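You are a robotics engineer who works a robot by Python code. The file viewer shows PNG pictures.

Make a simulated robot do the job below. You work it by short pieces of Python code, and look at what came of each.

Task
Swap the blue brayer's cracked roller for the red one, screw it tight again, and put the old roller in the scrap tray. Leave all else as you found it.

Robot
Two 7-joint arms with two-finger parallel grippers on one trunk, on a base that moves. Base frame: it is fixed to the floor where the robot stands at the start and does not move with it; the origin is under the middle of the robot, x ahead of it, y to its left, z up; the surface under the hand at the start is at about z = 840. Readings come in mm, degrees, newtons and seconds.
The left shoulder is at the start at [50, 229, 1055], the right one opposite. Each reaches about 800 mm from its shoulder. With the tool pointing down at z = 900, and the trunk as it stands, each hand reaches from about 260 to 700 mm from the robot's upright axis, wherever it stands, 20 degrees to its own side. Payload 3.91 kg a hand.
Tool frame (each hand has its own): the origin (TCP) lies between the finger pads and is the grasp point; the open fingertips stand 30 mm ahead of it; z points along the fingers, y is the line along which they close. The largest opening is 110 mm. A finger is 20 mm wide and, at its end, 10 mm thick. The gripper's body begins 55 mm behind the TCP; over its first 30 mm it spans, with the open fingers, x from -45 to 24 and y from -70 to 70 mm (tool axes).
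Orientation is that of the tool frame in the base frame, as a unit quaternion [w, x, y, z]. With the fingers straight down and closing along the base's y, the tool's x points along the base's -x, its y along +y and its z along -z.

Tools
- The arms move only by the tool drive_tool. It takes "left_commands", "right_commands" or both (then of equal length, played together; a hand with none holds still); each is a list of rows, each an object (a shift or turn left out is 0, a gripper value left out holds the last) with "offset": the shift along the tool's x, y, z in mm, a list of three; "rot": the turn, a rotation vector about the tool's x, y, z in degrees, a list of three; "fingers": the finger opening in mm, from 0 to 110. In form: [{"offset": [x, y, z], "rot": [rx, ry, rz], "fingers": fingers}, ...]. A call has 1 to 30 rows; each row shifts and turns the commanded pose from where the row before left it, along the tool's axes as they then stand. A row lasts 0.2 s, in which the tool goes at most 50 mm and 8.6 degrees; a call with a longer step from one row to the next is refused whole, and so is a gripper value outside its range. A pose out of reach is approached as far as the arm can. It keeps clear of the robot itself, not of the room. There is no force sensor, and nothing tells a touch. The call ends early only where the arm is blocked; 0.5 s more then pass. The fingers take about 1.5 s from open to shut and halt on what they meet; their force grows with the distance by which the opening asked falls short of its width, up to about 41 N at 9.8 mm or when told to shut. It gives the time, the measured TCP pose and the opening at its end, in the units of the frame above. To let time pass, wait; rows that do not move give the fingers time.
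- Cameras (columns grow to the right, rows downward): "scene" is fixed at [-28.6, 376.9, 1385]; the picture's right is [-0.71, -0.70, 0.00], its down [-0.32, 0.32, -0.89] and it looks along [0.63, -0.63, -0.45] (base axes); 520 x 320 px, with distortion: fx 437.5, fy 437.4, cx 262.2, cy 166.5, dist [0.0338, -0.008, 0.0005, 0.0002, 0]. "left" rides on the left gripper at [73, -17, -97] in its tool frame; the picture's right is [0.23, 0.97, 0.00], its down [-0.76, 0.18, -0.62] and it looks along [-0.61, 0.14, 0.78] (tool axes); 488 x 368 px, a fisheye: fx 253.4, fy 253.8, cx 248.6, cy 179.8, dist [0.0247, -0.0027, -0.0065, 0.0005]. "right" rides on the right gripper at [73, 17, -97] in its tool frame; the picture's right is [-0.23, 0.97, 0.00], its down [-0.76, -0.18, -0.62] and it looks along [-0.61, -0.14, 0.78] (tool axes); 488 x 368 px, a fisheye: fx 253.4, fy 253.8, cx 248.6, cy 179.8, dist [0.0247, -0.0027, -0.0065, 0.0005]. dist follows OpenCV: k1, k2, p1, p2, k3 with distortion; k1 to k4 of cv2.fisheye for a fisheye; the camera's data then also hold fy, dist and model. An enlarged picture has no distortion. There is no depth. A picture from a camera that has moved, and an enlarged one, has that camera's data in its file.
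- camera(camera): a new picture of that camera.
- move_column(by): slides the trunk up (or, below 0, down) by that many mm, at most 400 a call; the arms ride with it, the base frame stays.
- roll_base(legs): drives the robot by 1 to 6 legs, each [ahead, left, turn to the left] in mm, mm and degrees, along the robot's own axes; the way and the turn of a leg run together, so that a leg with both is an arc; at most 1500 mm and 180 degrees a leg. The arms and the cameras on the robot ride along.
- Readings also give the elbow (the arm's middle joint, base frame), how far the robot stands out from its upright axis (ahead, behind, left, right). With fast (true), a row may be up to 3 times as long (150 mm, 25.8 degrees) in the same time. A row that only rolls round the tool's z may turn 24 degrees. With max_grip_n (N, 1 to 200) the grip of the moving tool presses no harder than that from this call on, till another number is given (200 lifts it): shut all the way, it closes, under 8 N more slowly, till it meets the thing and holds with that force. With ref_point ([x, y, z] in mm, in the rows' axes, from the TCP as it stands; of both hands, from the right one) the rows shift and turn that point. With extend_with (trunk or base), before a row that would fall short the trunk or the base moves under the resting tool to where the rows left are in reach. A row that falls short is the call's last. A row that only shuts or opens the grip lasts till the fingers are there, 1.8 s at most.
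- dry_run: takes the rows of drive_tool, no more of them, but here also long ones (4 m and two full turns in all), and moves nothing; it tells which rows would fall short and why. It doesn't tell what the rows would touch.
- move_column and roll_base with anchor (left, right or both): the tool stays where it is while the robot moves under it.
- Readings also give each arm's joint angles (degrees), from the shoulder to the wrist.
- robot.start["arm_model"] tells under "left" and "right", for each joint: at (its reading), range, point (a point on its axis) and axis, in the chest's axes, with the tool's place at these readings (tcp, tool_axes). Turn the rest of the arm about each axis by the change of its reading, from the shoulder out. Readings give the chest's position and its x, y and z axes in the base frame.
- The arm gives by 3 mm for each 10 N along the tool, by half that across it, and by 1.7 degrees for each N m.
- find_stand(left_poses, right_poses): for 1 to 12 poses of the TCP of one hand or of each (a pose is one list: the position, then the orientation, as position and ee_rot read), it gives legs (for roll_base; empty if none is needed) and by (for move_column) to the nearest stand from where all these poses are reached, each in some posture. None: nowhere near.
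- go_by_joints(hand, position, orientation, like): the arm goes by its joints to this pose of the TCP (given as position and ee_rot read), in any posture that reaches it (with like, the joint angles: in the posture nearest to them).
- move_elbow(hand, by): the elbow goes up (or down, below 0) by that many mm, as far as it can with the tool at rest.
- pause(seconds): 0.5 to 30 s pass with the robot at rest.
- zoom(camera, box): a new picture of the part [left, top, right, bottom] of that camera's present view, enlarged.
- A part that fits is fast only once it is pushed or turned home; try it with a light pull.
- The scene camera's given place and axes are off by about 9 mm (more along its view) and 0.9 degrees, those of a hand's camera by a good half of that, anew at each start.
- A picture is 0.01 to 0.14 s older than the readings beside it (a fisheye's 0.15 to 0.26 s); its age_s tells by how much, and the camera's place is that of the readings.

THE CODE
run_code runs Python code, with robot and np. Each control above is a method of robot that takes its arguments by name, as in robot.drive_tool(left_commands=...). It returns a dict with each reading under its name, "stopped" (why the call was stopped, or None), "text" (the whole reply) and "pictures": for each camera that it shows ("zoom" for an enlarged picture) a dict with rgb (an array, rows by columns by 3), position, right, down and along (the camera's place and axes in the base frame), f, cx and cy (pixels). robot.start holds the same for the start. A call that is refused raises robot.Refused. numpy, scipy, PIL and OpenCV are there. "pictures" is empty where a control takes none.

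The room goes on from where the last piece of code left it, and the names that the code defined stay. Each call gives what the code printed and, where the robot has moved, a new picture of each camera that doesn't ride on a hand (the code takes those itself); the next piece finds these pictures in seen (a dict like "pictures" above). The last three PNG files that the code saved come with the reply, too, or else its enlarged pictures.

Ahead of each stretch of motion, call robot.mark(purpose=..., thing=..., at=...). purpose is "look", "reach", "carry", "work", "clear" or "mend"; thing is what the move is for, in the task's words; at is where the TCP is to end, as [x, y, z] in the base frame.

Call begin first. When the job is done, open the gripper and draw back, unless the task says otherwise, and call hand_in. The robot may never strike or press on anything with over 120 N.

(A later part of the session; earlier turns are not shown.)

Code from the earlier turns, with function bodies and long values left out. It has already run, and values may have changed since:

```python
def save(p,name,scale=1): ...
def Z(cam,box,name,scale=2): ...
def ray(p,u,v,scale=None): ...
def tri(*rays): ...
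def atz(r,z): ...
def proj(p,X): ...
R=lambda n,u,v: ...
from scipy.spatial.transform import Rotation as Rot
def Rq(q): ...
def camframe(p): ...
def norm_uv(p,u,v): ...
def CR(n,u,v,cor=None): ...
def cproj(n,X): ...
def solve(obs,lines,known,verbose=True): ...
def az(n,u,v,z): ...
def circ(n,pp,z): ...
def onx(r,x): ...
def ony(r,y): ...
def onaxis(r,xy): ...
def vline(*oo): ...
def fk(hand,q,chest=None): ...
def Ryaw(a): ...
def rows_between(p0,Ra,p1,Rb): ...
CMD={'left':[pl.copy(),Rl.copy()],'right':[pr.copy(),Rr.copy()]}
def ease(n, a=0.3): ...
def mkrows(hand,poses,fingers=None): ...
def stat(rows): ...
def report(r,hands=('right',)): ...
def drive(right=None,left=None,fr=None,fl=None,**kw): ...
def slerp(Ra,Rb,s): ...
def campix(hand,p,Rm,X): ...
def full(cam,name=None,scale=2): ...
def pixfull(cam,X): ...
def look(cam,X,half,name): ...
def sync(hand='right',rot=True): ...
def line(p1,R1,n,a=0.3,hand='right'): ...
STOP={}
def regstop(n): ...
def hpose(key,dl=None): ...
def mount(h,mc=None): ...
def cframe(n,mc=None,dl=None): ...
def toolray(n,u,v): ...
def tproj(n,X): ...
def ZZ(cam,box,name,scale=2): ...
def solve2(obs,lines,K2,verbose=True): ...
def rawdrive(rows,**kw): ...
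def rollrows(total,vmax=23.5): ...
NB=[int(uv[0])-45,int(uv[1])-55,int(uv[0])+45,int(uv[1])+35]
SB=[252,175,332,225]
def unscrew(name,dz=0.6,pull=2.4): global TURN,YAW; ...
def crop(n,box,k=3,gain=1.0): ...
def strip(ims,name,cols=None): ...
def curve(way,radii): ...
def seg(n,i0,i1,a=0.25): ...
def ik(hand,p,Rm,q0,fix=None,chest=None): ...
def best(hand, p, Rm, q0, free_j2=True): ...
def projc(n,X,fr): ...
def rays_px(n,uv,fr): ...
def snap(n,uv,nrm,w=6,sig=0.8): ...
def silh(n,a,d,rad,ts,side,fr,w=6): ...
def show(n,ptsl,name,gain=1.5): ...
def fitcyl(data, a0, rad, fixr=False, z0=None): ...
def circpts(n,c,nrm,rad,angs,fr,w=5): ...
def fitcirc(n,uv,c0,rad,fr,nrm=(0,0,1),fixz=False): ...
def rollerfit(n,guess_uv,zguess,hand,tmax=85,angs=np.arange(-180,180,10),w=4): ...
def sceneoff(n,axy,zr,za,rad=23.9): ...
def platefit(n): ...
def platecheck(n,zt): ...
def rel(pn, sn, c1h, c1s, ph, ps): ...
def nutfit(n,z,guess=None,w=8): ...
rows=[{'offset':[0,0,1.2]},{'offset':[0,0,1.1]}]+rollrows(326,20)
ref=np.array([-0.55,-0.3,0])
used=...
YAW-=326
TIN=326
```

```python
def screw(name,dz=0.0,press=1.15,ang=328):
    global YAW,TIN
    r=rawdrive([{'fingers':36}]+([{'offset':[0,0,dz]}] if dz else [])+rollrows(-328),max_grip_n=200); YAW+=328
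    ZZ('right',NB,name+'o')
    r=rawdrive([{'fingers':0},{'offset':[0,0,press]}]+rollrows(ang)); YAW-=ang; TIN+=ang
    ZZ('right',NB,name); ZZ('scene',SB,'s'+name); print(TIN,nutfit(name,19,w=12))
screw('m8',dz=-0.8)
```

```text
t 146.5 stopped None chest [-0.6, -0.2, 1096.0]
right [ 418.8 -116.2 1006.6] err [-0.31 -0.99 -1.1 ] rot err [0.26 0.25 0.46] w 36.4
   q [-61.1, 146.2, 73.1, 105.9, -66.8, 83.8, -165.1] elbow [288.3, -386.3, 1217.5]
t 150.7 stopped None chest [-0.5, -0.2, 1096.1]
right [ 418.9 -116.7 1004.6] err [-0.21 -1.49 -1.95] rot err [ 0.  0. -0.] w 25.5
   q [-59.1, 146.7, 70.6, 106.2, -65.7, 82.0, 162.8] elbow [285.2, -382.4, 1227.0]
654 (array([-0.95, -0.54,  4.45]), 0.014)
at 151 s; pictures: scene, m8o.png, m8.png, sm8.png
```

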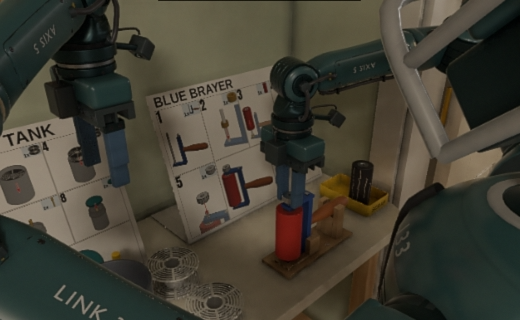

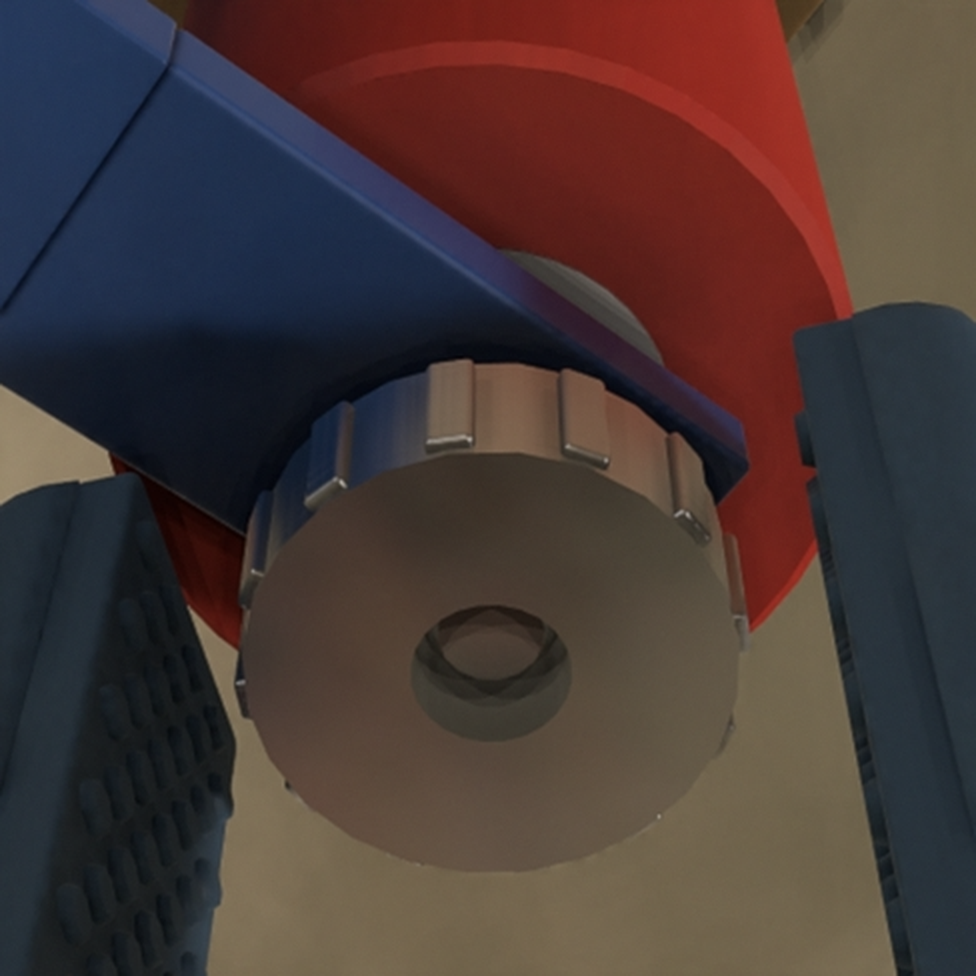

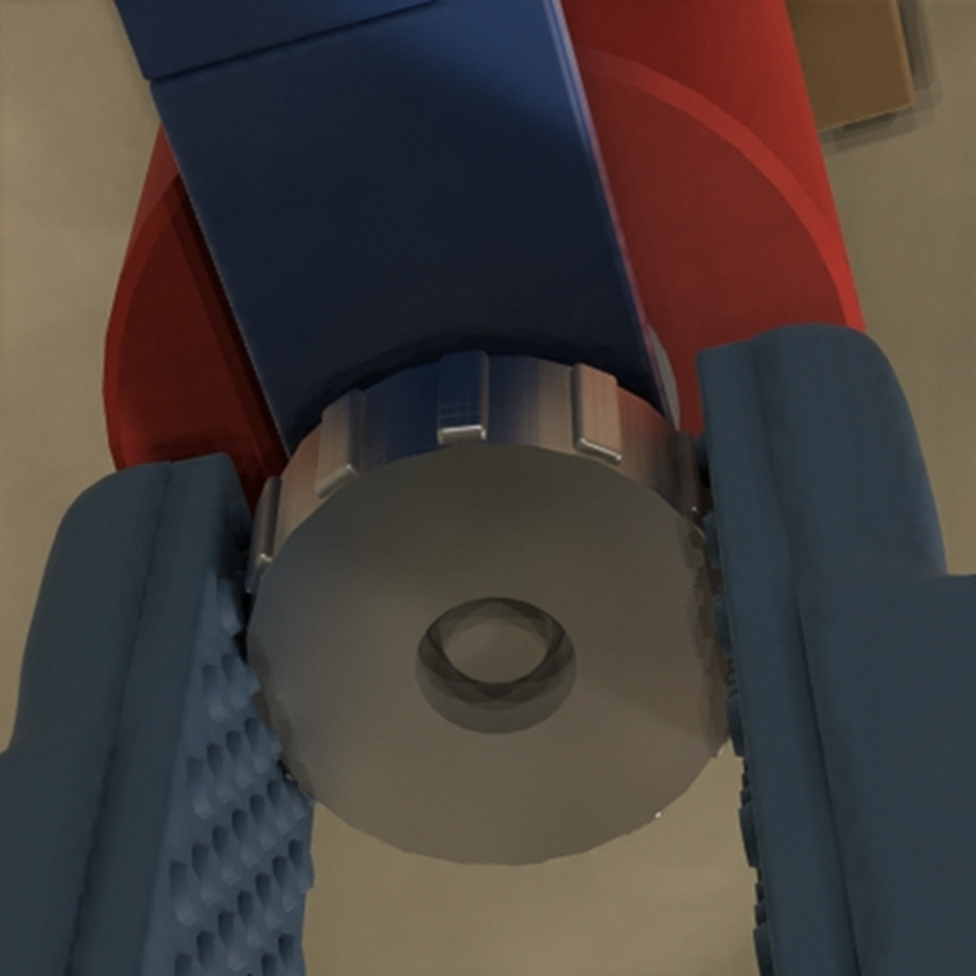

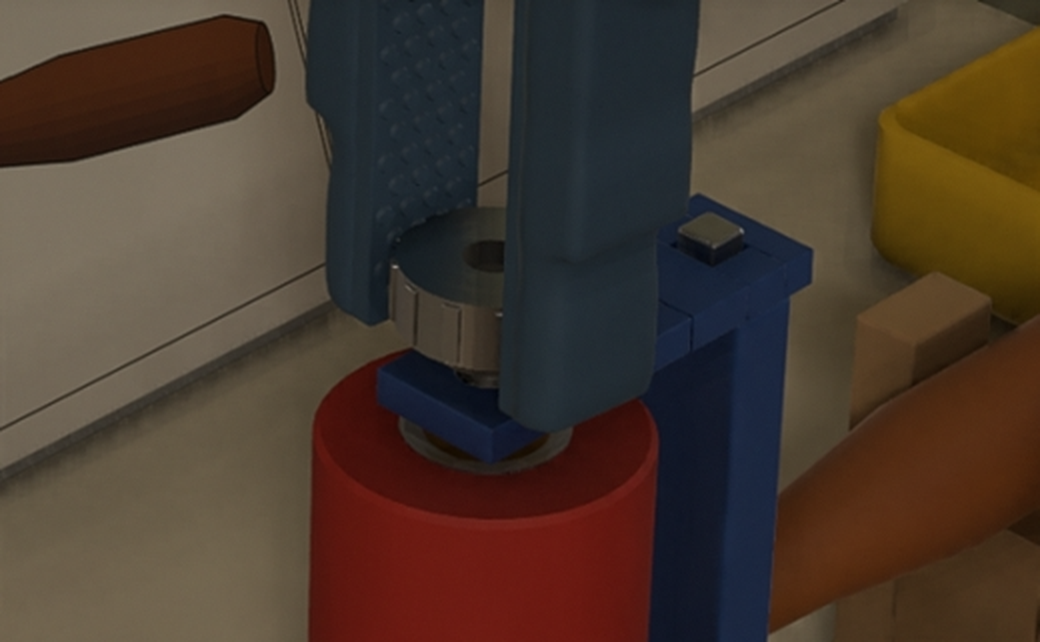

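```python
screw('m9',dz=-1.6)
```

```text
t 154.9 stopped None chest [0.6, -0.7, 1095.7]
right [ 419.2 -115.6 1007.4] err [ 0.09 -0.39 -0.75] rot err [ 0.26 -0.    0.36] w 36.6
   q [-61.2, 146.0, 73.5, 106.2, -67.0, 83.9, -164.9] elbow [287.6, -387.8, 1221.2]
t 159.4 stopped None chest [-0.5, -0.3, 1095.3]
right [ 418.1 -117.3 1006.5] err [-1.01 -2.09 -0.5 ] rot err [-0.08  0.09  0.41] w 25.7
   q [-58.8, 146.8, 70.5, 106.0, -65.3, 82.2, 162.2] elbow [285.3, -381.4, 1229.5]
982 (array([-0.2 , -0.25,  4.38]), 0.013)
at 159 s; pictures: scene, m9o.png, m9.png, sm9.png
```

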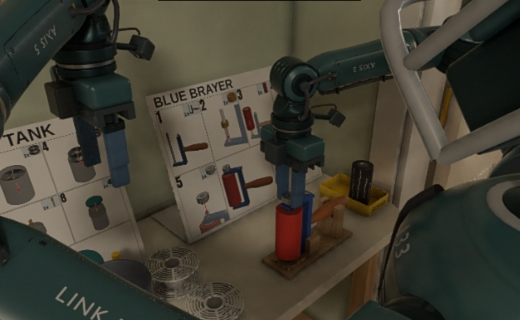

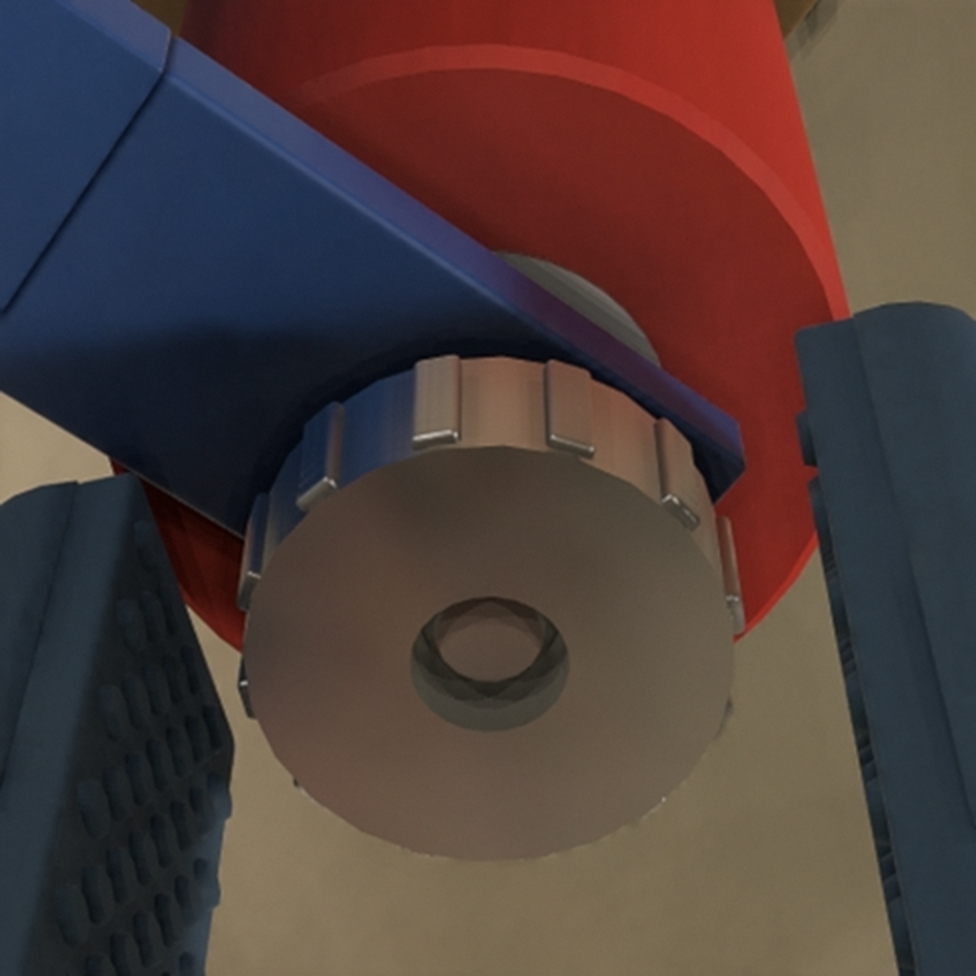

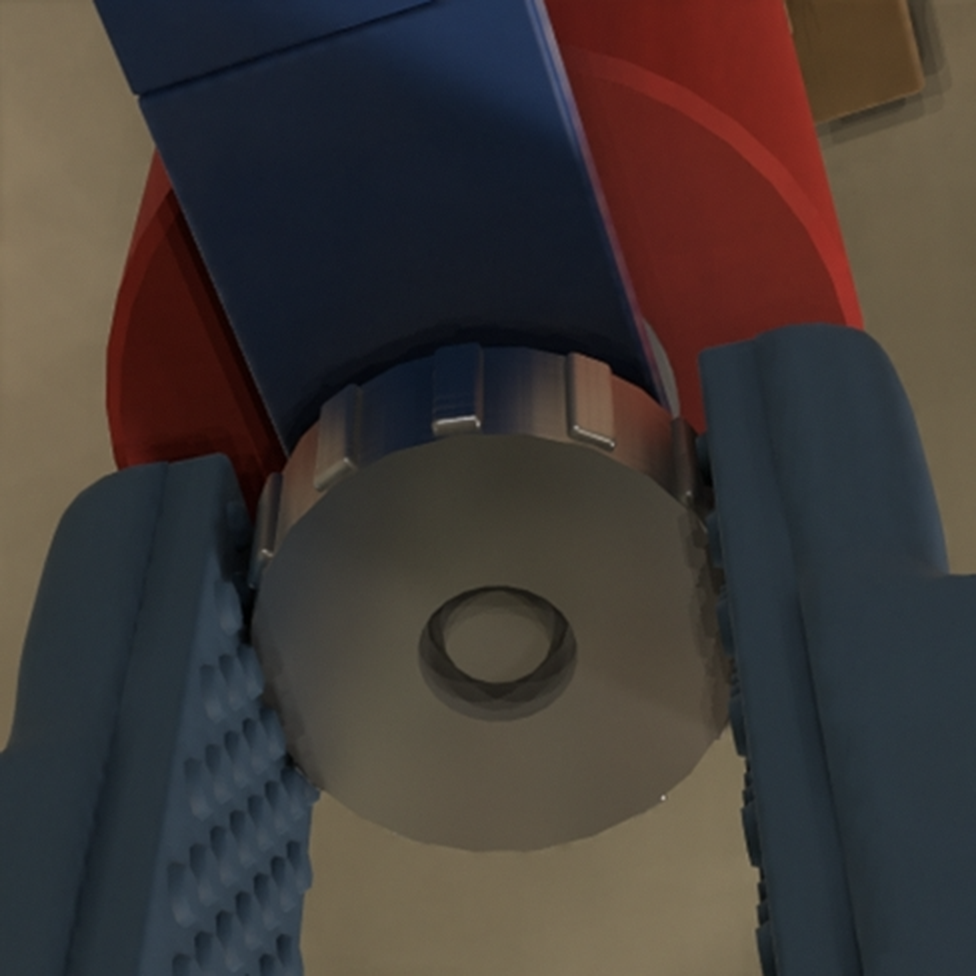

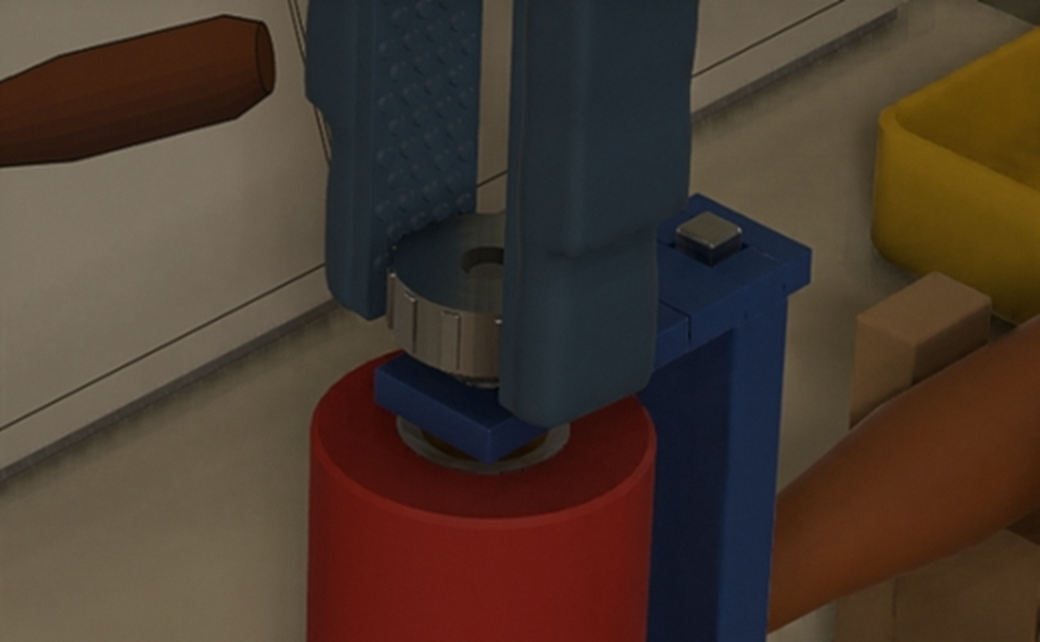

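```python
screw('m10',dz=-0.3)
```

```text
t 163.6 stopped None chest [-0.5, -0.4, 1094.8]
right [ 418.1 -117.6 1006.6] err [-1.01 -2.39 -0.7 ] rot err [0.16 0.2  0.46] w 35.3
   q [-60.0, 146.4, 72.1, 105.9, -66.0, 83.2, -165.5] elbow [285.7, -385.3, 1221.8]
t 168.0 stopped None chest [-0.7, -0.3, 1094.9]
right [ 418.5 -116.5 1006. ] err [-0.61 -1.29 -0.15] rot err [-0.09 -0.08  0.09] w 24.2
   q [-58.0, 147.0, 69.5, 106.3, -65.1, 81.4, 162.5] elbow [283.3, -382.4, 1235.6]
1310 (array([ 0.53, -0.14,  4.2 ]), 0.186)
at 168 s; pictures: scene, m10o.png, m10.png, sm10.png
```

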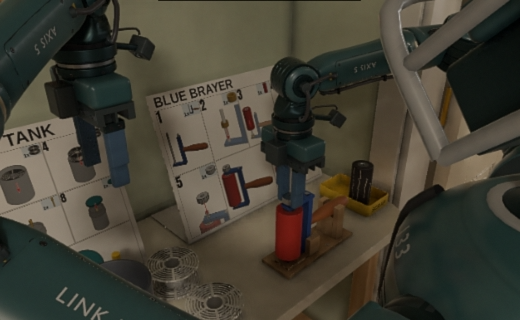

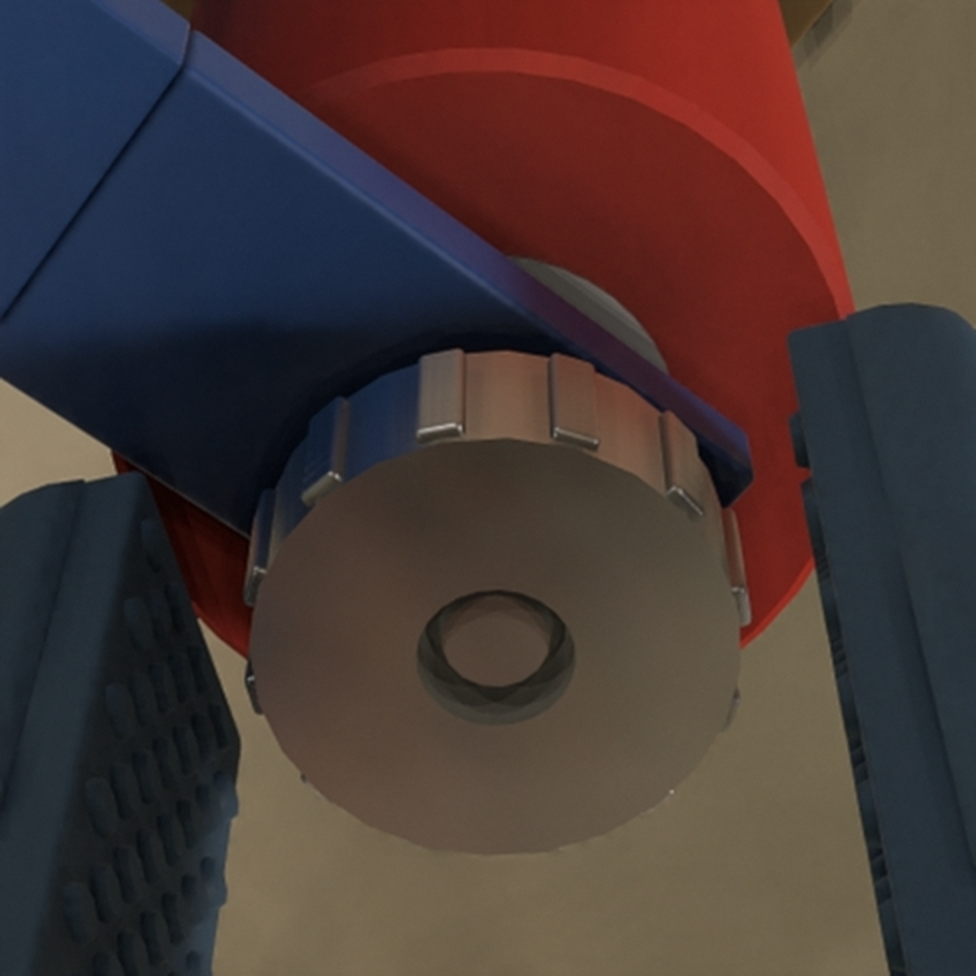

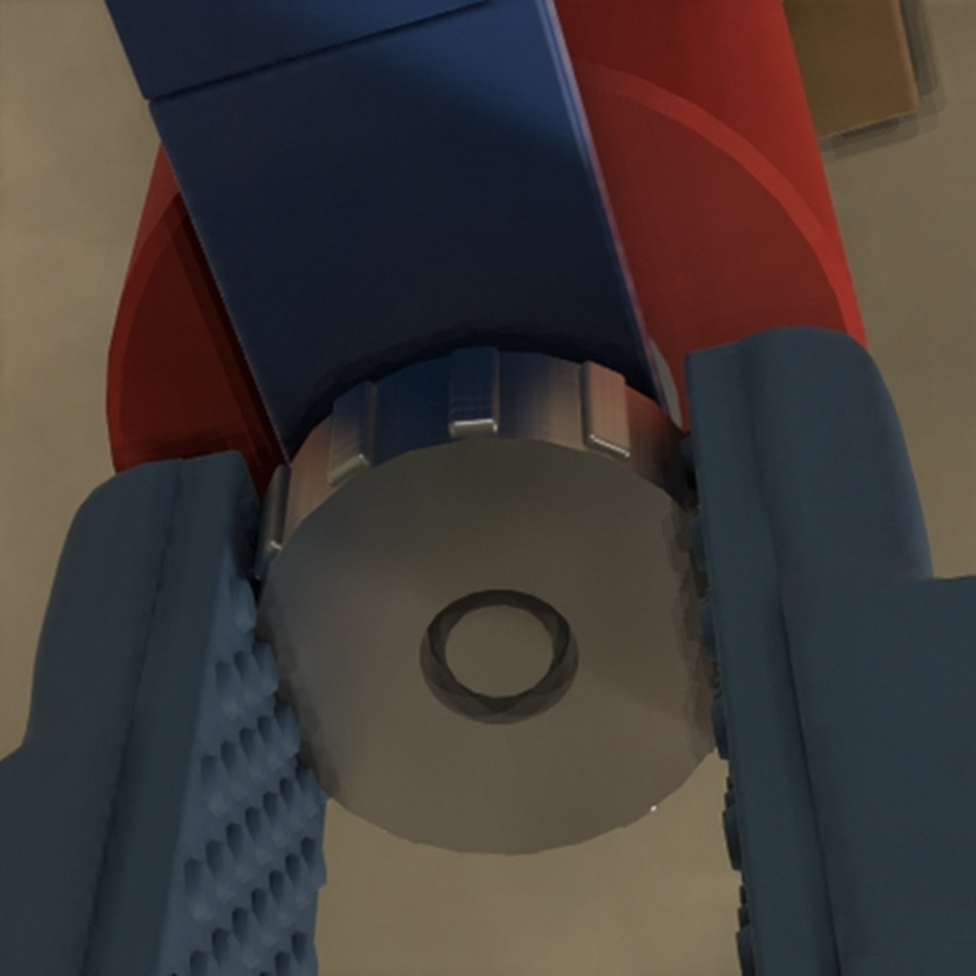

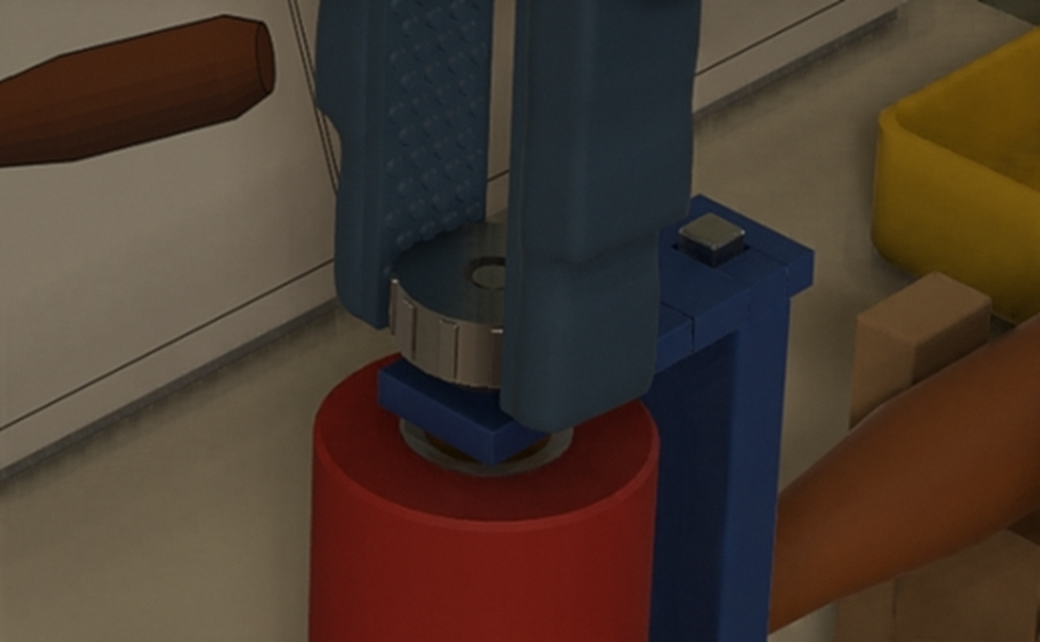

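```python
r=rawdrive([{'fingers':36}]+rollrows(-240)); YAW+=240
r=rawdrive([{'fingers':0},{'offset':[0,0,0.5]}]); ZZ('right',NB,'m11a')
r=rawdrive(rollrows(115,18)); YAW-=115; TIN+=115
ZZ('right',NB,'m11b')
strip([crop(n,(240,320,760,760),0.95,1.5) for n in ('m11a','m11b')],'a.png')
```

```text
t 171.5 stopped None chest [0.9, -0.8, 1095.1]
right [ 418.7 -115.8 1004.7] err [-0.41 -0.59 -1.45] rot err [0.14 0.07 0.25] w 36.0
   q [-59.3, 146.5, 70.9, 106.3, -65.8, 82.1, -77.4] elbow [283.5, -384.8, 1226.9]
t 172.5 stopped None chest [0.7, -0.8, 1095.1]
right [ 418.7 -115.8 1004.6] err [-0.41 -0.59 -1.05] rot err [ 0.11 -0.04  0.11] w 25.5
   q [-59.3, 146.5, 70.8, 106.3, -65.9, 82.1, -77.4] elbow [283.5, -384.8, 1226.9]
t 174.8 stopped None chest [0.7, -0.8, 1095.2]
right [ 418.9 -115.9 1004.2] err [-0.21 -0.69 -1.45] rot err [0.11 0.03 0.43] w 25.2
   q [-58.8, 146.7, 70.2, 106.3, -65.6, 81.7, 37.2] elbow [283.1, -384.9, 1230.4]
at 175 s; pictures: scene, m11a.png, m11b.png, a.png
```

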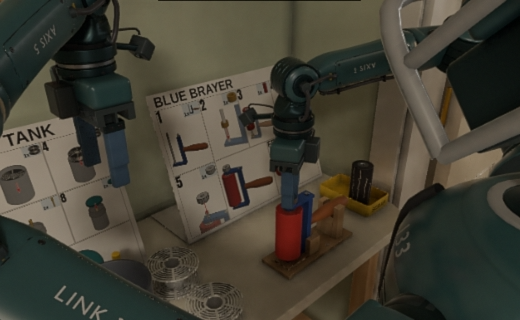

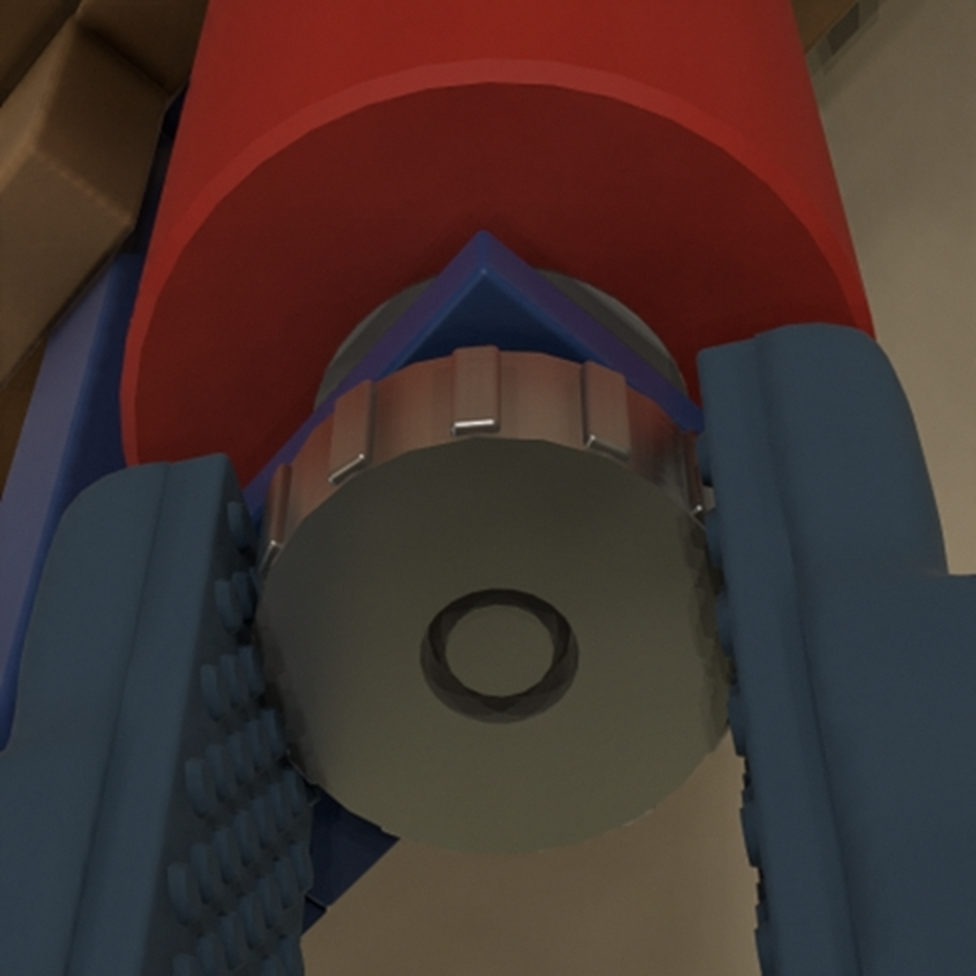

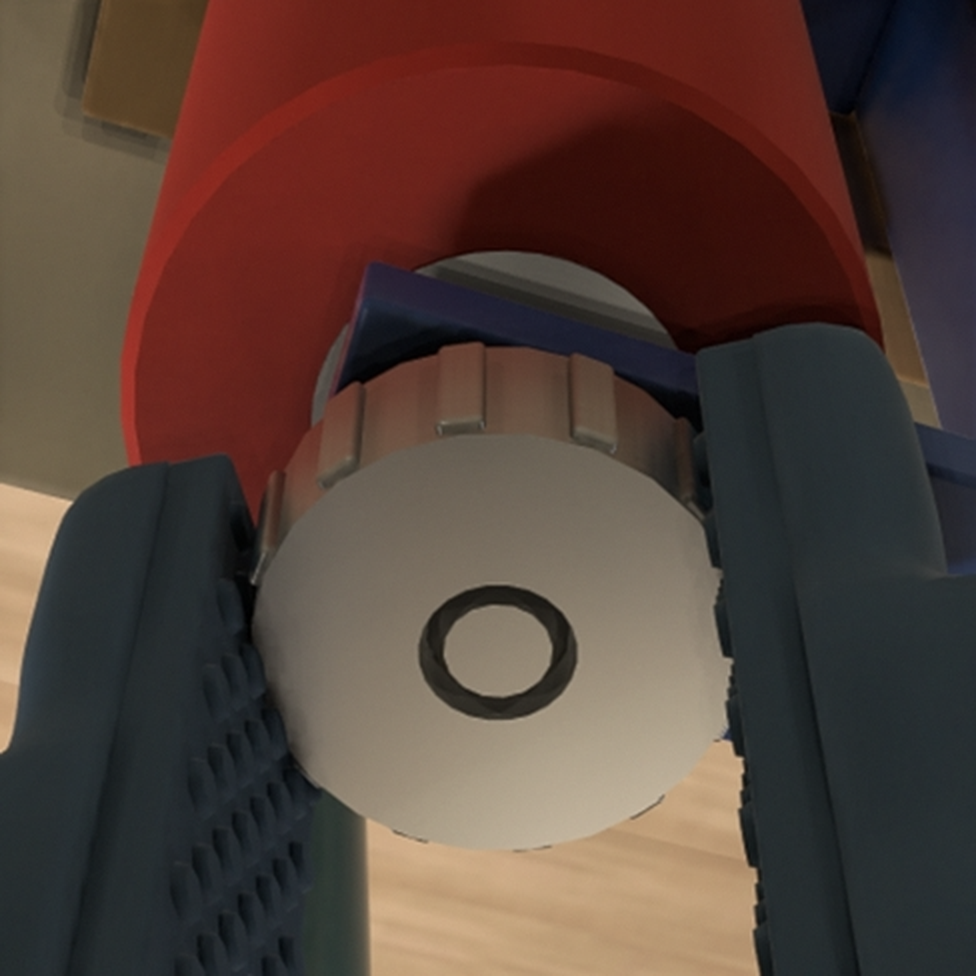

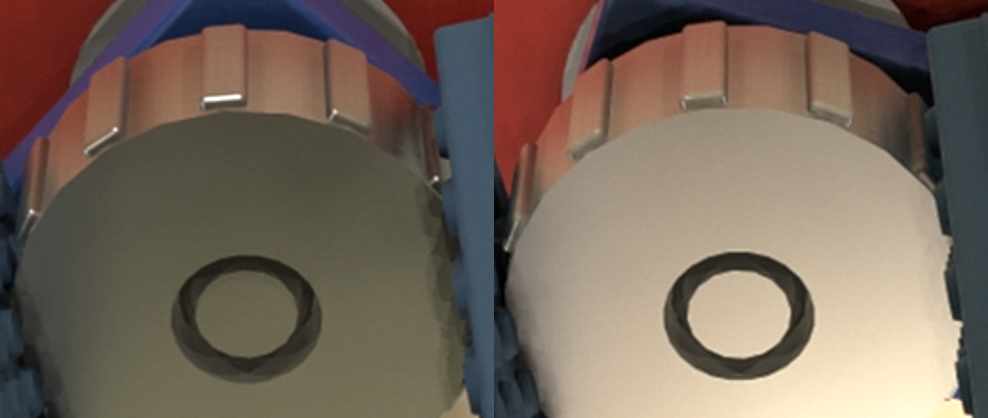

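```python
def ribang(n,u,v,cu,cv,z=19):
    a=atz(toolray(n,u,v),z+0.7); c=atz(toolray(n,cu,cv),z); return np.degrees(np.arctan2(a[1]-c[1],a[0]-c[0]))
print('rib before/after',ribang('m11a',475,428,499,656),ribang('m11b',460,428,498,652))
r=rawdrive([{'rot':[0,0,a]} for a in (2,4,4,4,4,2)]); YAW-=20; TIN+=20
ZZ('right',NB,'m11c'); ZZ('scene',SB,'sm11c')
strip([crop(n,(240,320,760,760),0.95,1.5) for n in ('m11b','m11c')],'a.png')
```

```text
rib before/after 8.08439553993063 4.899961380486879
t 176.3 stopped None chest [-0.2, -0.8, 1095.4]
right [ 419.2 -115.8 1004.2] err [ 0.09 -0.59 -1.45] rot err [ 0.01 -0.11  0.64] w 24.2
   q [-59.0, 146.7, 70.6, 106.2, -65.7, 82.0, 57.1] elbow [282.1, -384.2, 1226.1]
at 176 s; pictures: scene, m11c.png, sm11c.png, a.png
```

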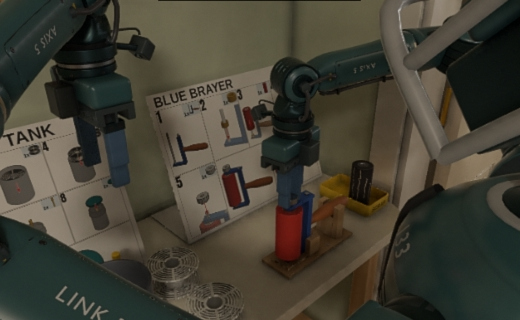

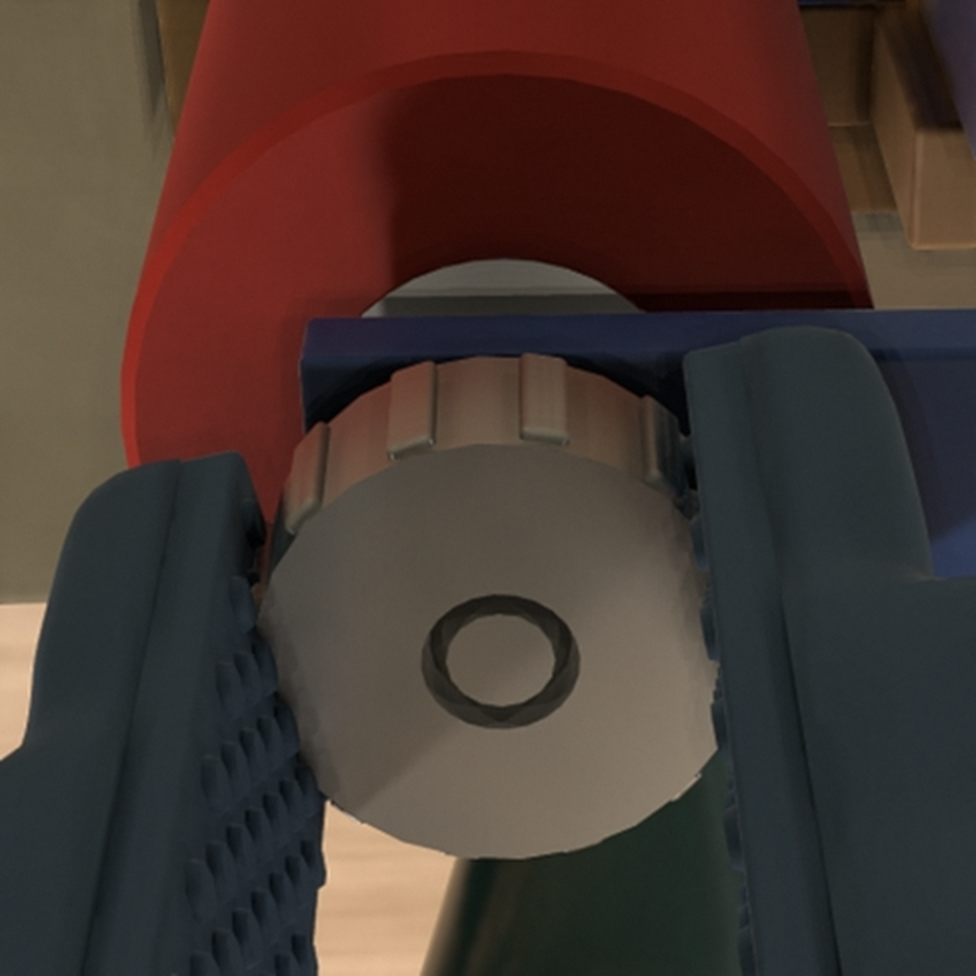

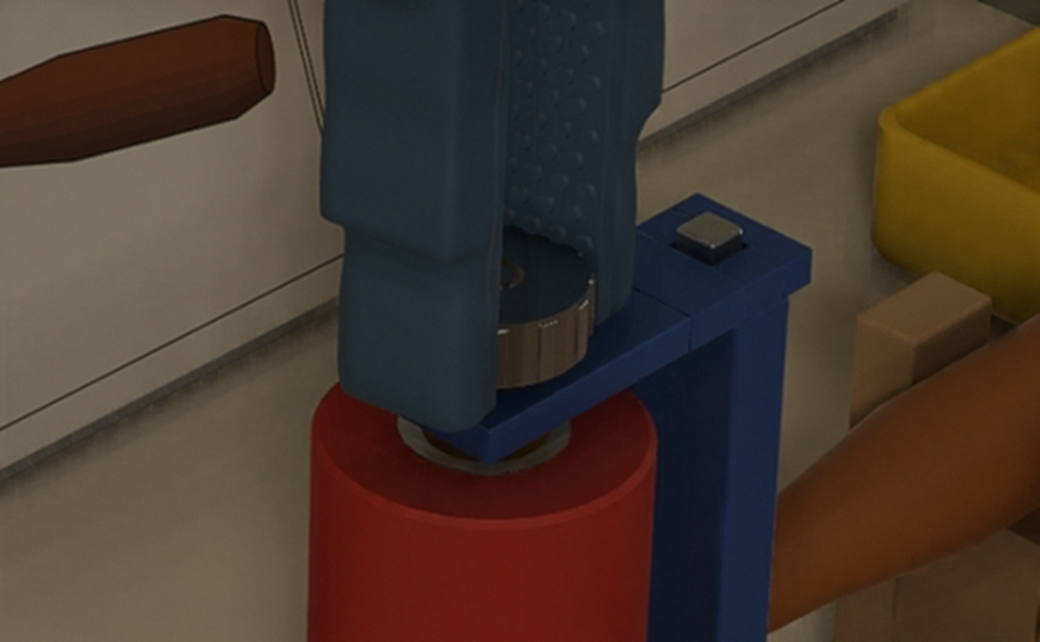

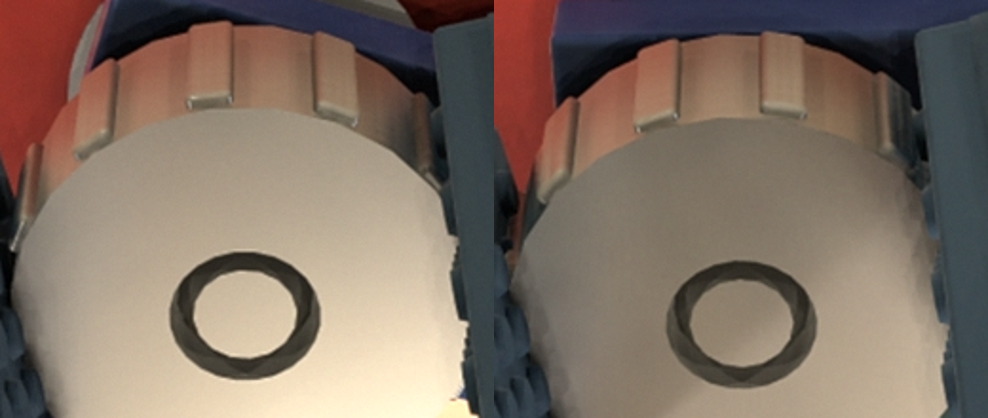

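```python
def absphase(n,u,v,cu,cv):
    Rm=hpose(STOP[n])[1]; yawx=np.degrees(np.arctan2(Rm[1,0],Rm[0,0])); return (yawx-ribang(n,u,v,cu,cv))%30
print('orig',absphase('r2a',418,388,462,553),absphase('r2a',518,391,462,553))
print('m11b',absphase('m11b',460,428,498,652),'m11c',absphase('m11c',411,450,500,661),absphase('m11c',545,440,500,661))
r=rawdrive([{'rot':[0,0,a]} for a in (2,4,4,4,4,2)]); YAW-=20; TIN+=20
ZZ('right',NB,'m11d')
strip([crop(n,(240,320,760,760),0.95,1.5) for n in ('m11c','m11d')],'a.png')
```

```text
orig 29.951220949321694 29.80767432840443
m11b 24.570550651013882 m11c 16.668855508427036 16.254395838852126
t 178.0 stopped None chest [-0.3, -0.6, 1095.3]
right [ 419.2 -115.6 1004.2] err [ 0.09 -0.39 -1.45] rot err [0.01 0.11 1.13] w 25.2
   q [-59.2, 146.8, 70.8, 106.0, -65.7, 82.3, 76.5] elbow [284.5, -383.2, 1228.3]
at 178 s; pictures: scene, m11d.png, a.png
```

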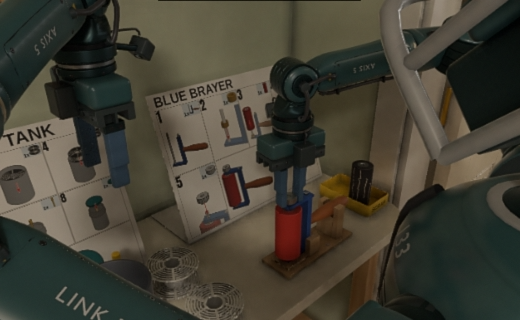

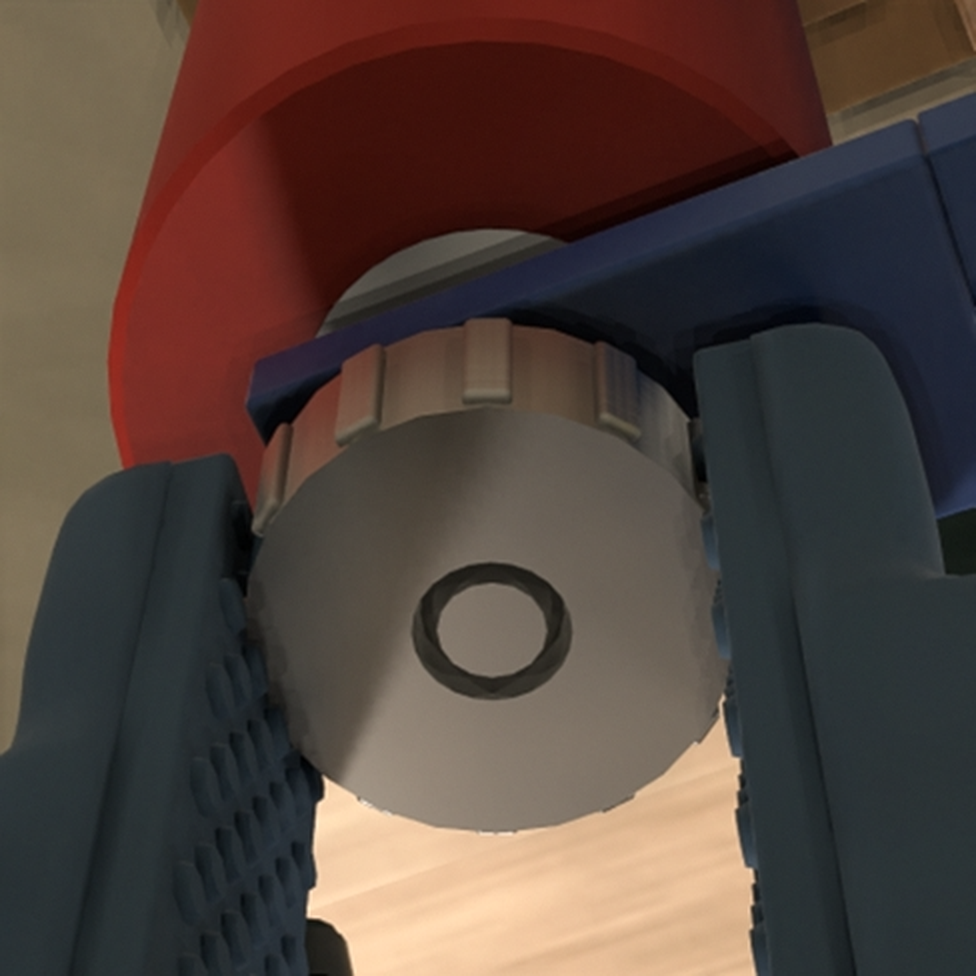

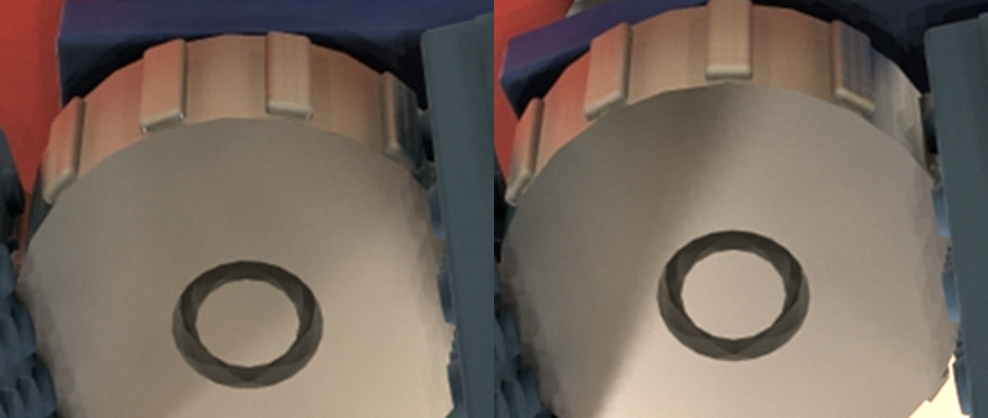

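```python
print('m11d',absphase('m11d',487,398,492,631),absphase('m11d',358,432,492,631))
r=rawdrive([{'fingers':33}])
ZZ('right',NB,'m11e'); ZZ('scene',SB,'sm11e')
```

```text
m11d 7.939127616161606 7.695995747603254
t 178.5 stopped None chest [-0.4, -0.5, 1095.3]
right [ 419.2 -115.5 1004.2] err [ 0.09 -0.29 -1.45] rot err [-0.1   0.12  0.22] w 32.8
   q [-59.1, 146.8, 70.7, 106.0, -65.6, 82.2, 77.4] elbow [284.5, -383.2, 1228.3]
at 179 s; pictures: scene, m11e.png, sm11e.png
```

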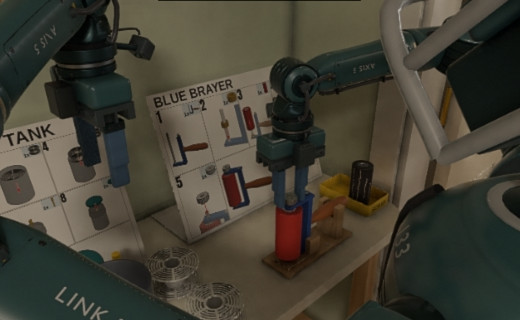

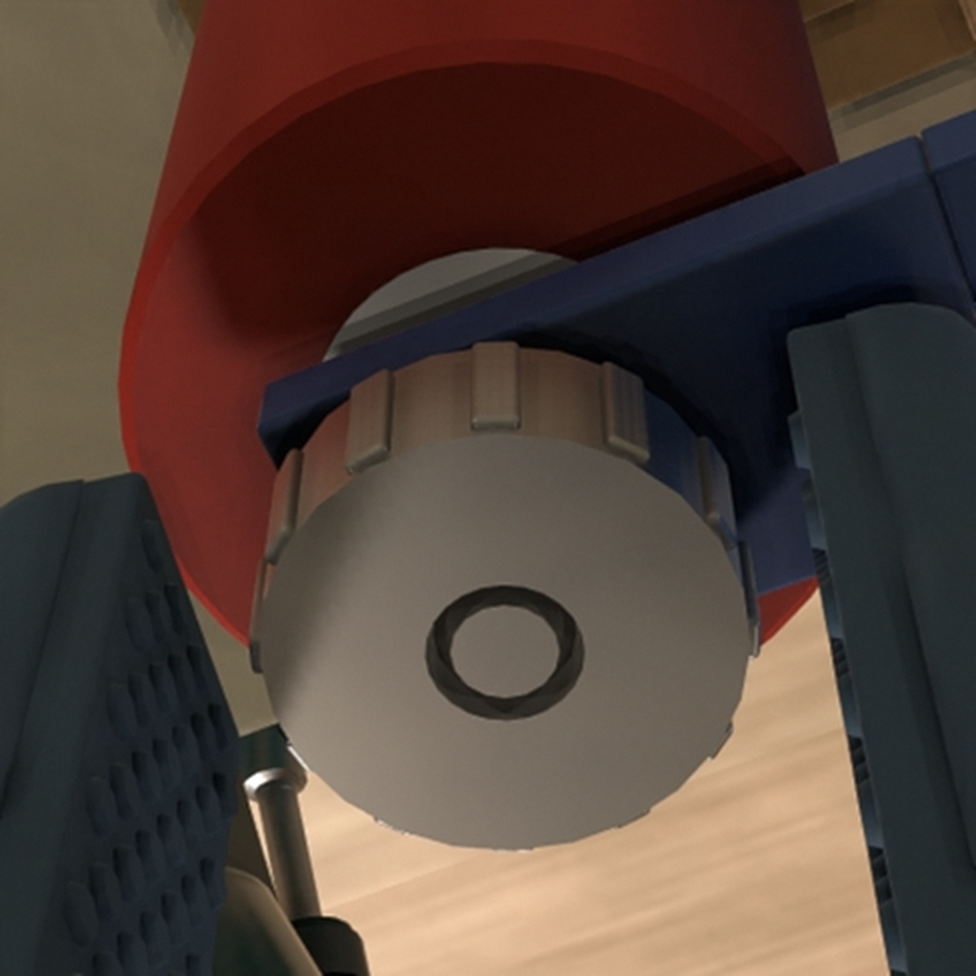

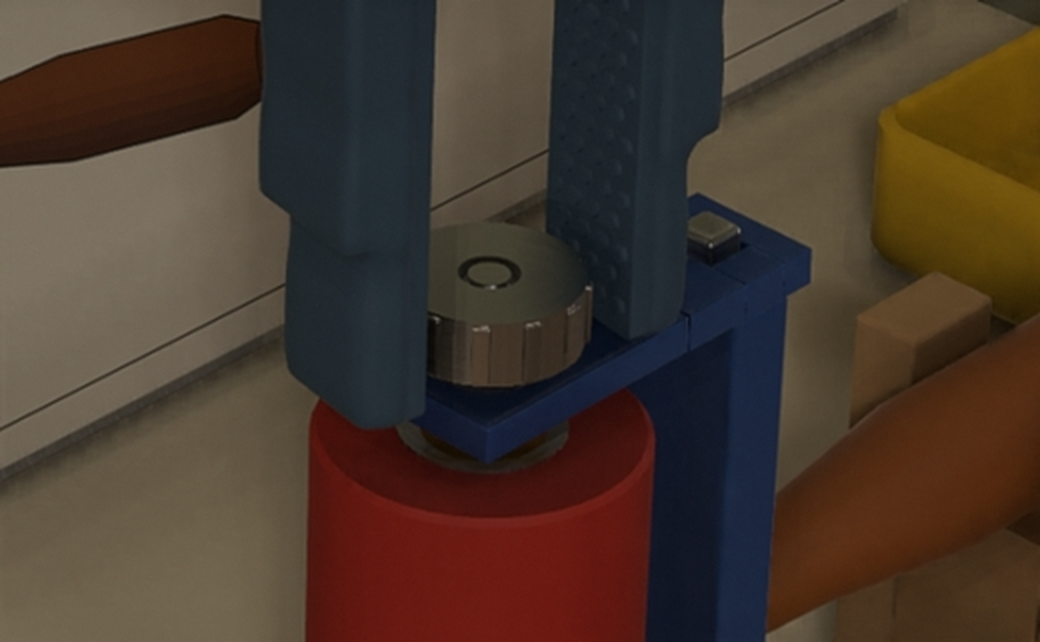

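```python
print('m11e phase',absphase('m11e',496,425,505,652))
def depth(n,g,ga,z=19):
    fr=mount('right'); c0=atz(toolray(n,*g),z)
    for w in (2.5,2):
        uv=circpts(n,c0,[0,0,1],4.36,np.arange(-180,180,8),fr,w=w); c,q=fitcirc(n,uv,c0,4.36,fr,fixz=True); c0[:2]=c[:2]
    a0=atz(toolray(n,*ga),z)
    for w in (2.5,2):
        uv2=circpts(n,a0,[0,0,1],3.0,np.arange(-180,180,8),fr,w=w); a,q2=fitcirc(n,uv2,a0,3.0,fr,fixz=True); a0[:2]=a[:2]
    t=fr[0]; dirv=(t[:2]-c[:2]); sl=np.linalg.norm(dirv)/(z-t[2]); d=(a[:2]-c[:2])@dirv/np.linalg.norm(dirv)/sl
    print(n,'ring r',round(c[2],2),q,'tip r',round(a[2],2),q2,'depth',round(d,3),'deg',round(d/1.25*360))
for a in [('r2a',(462,553),(462,552)),('r3a',(461,565),(461,563)),('r3b',(471,538),(471,536)),('m11a',(499,656),(499,650)),('m11b',(498,652),(498,650)),('m11c',(500,661),(500,660)),('m11d',(492,631),(492,630)),('m11e',(505,652),(505,651))]: depth(*a)
```

```text
m11e phase 7.944137462014453
r2a ring r 4.34 0.02 tip r 2.98 0.014 depth 0.221 deg 64
r3a ring r 4.34 0.019 tip r 2.99 0.008 depth 0.221 deg 64
r3b ring r 4.34 0.017 tip r 2.98 0.01 depth 0.506 deg 146
m11a ring r 4.36 0.018 tip r 2.97 0.009 depth 0.642 deg 185
m11b ring r 4.36 0.004 tip r 3.0 0.005 depth 0.257 deg 74
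m11c ring r 4.36 0.009 tip r 2.99 0.01 depth 0.244 deg 70
m11d ring r 4.38 0.012 tip r 3.0 0.011 depth 0.211 deg 61
m11e ring r 4.36 0.004 tip r 2.99 0.008 depth 0.212 deg 61
at 179 s; pictures: none, as the robot has not moved
```

```python
r=rawdrive([{'fingers':0}]+[{'rot':[0,0,a]} for a in (2,4,4,4,4,2)]); YAW-=20; TIN+=20
ZZ('right',NB,'m11f')
```

```text
t 180.5 stopped None chest [-0.4, -0.5, 1095.7]
right [ 418.9 -116.  1004.7] err [-0.21 -0.79 -0.95] rot err [-0.11  0.03  0.62] w 25.4
   q [-58.4, 147.1, 69.8, 106.0, -65.2, 81.6, 97.1] elbow [283.1, -384.3, 1232.5]
at 181 s; pictures: scene, m11f.png
```

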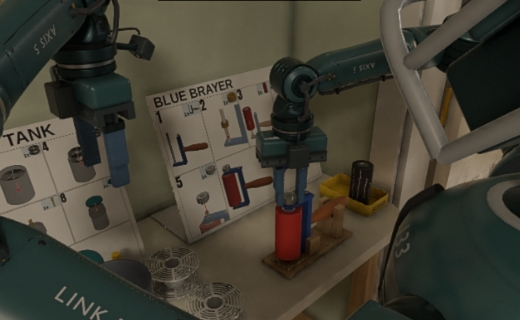

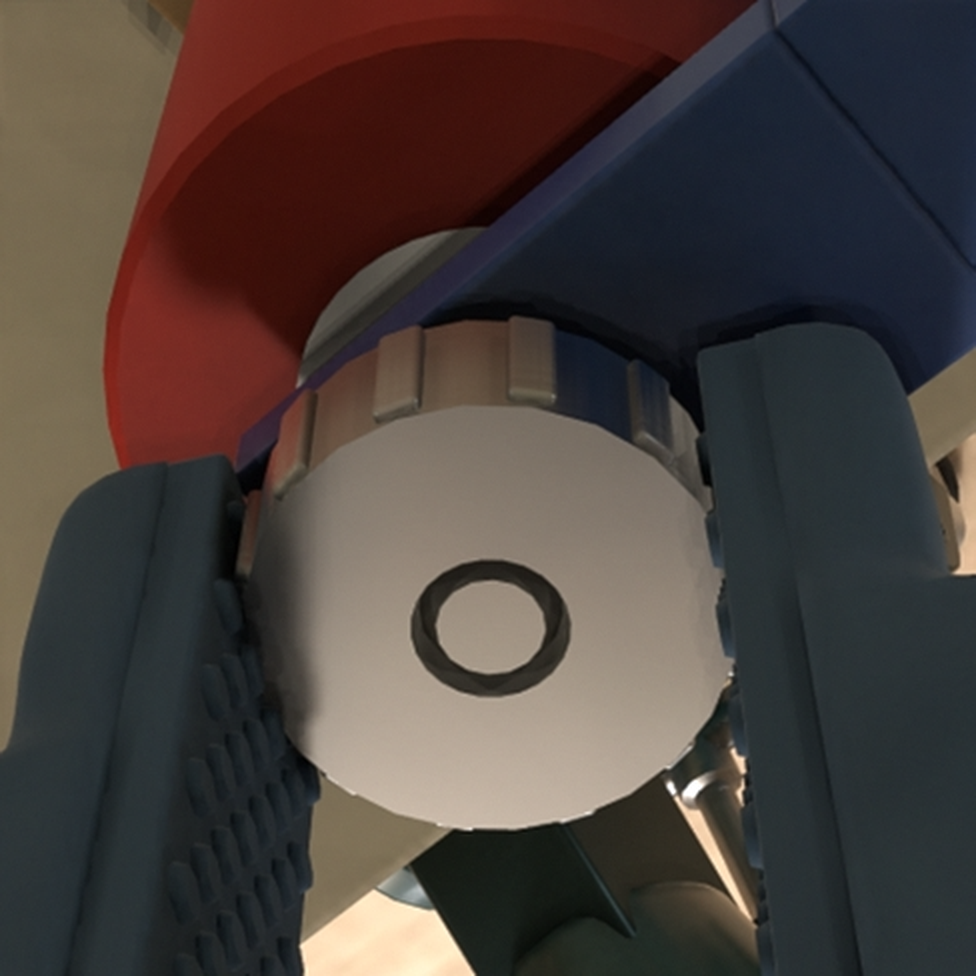

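```python
print('m11f phase',absphase('m11f',533,398,491,628),absphase('m11f',396,411,491,628))
depth('m11f',(491,628),(491,627))
```

```text
m11f phase 6.819248095785163 7.144633721238211
m11f ring r 4.37 0.008 tip r 3.0 0.005 depth 0.204 deg 59
at 181 s; pictures: none, as the robot has not moved
```

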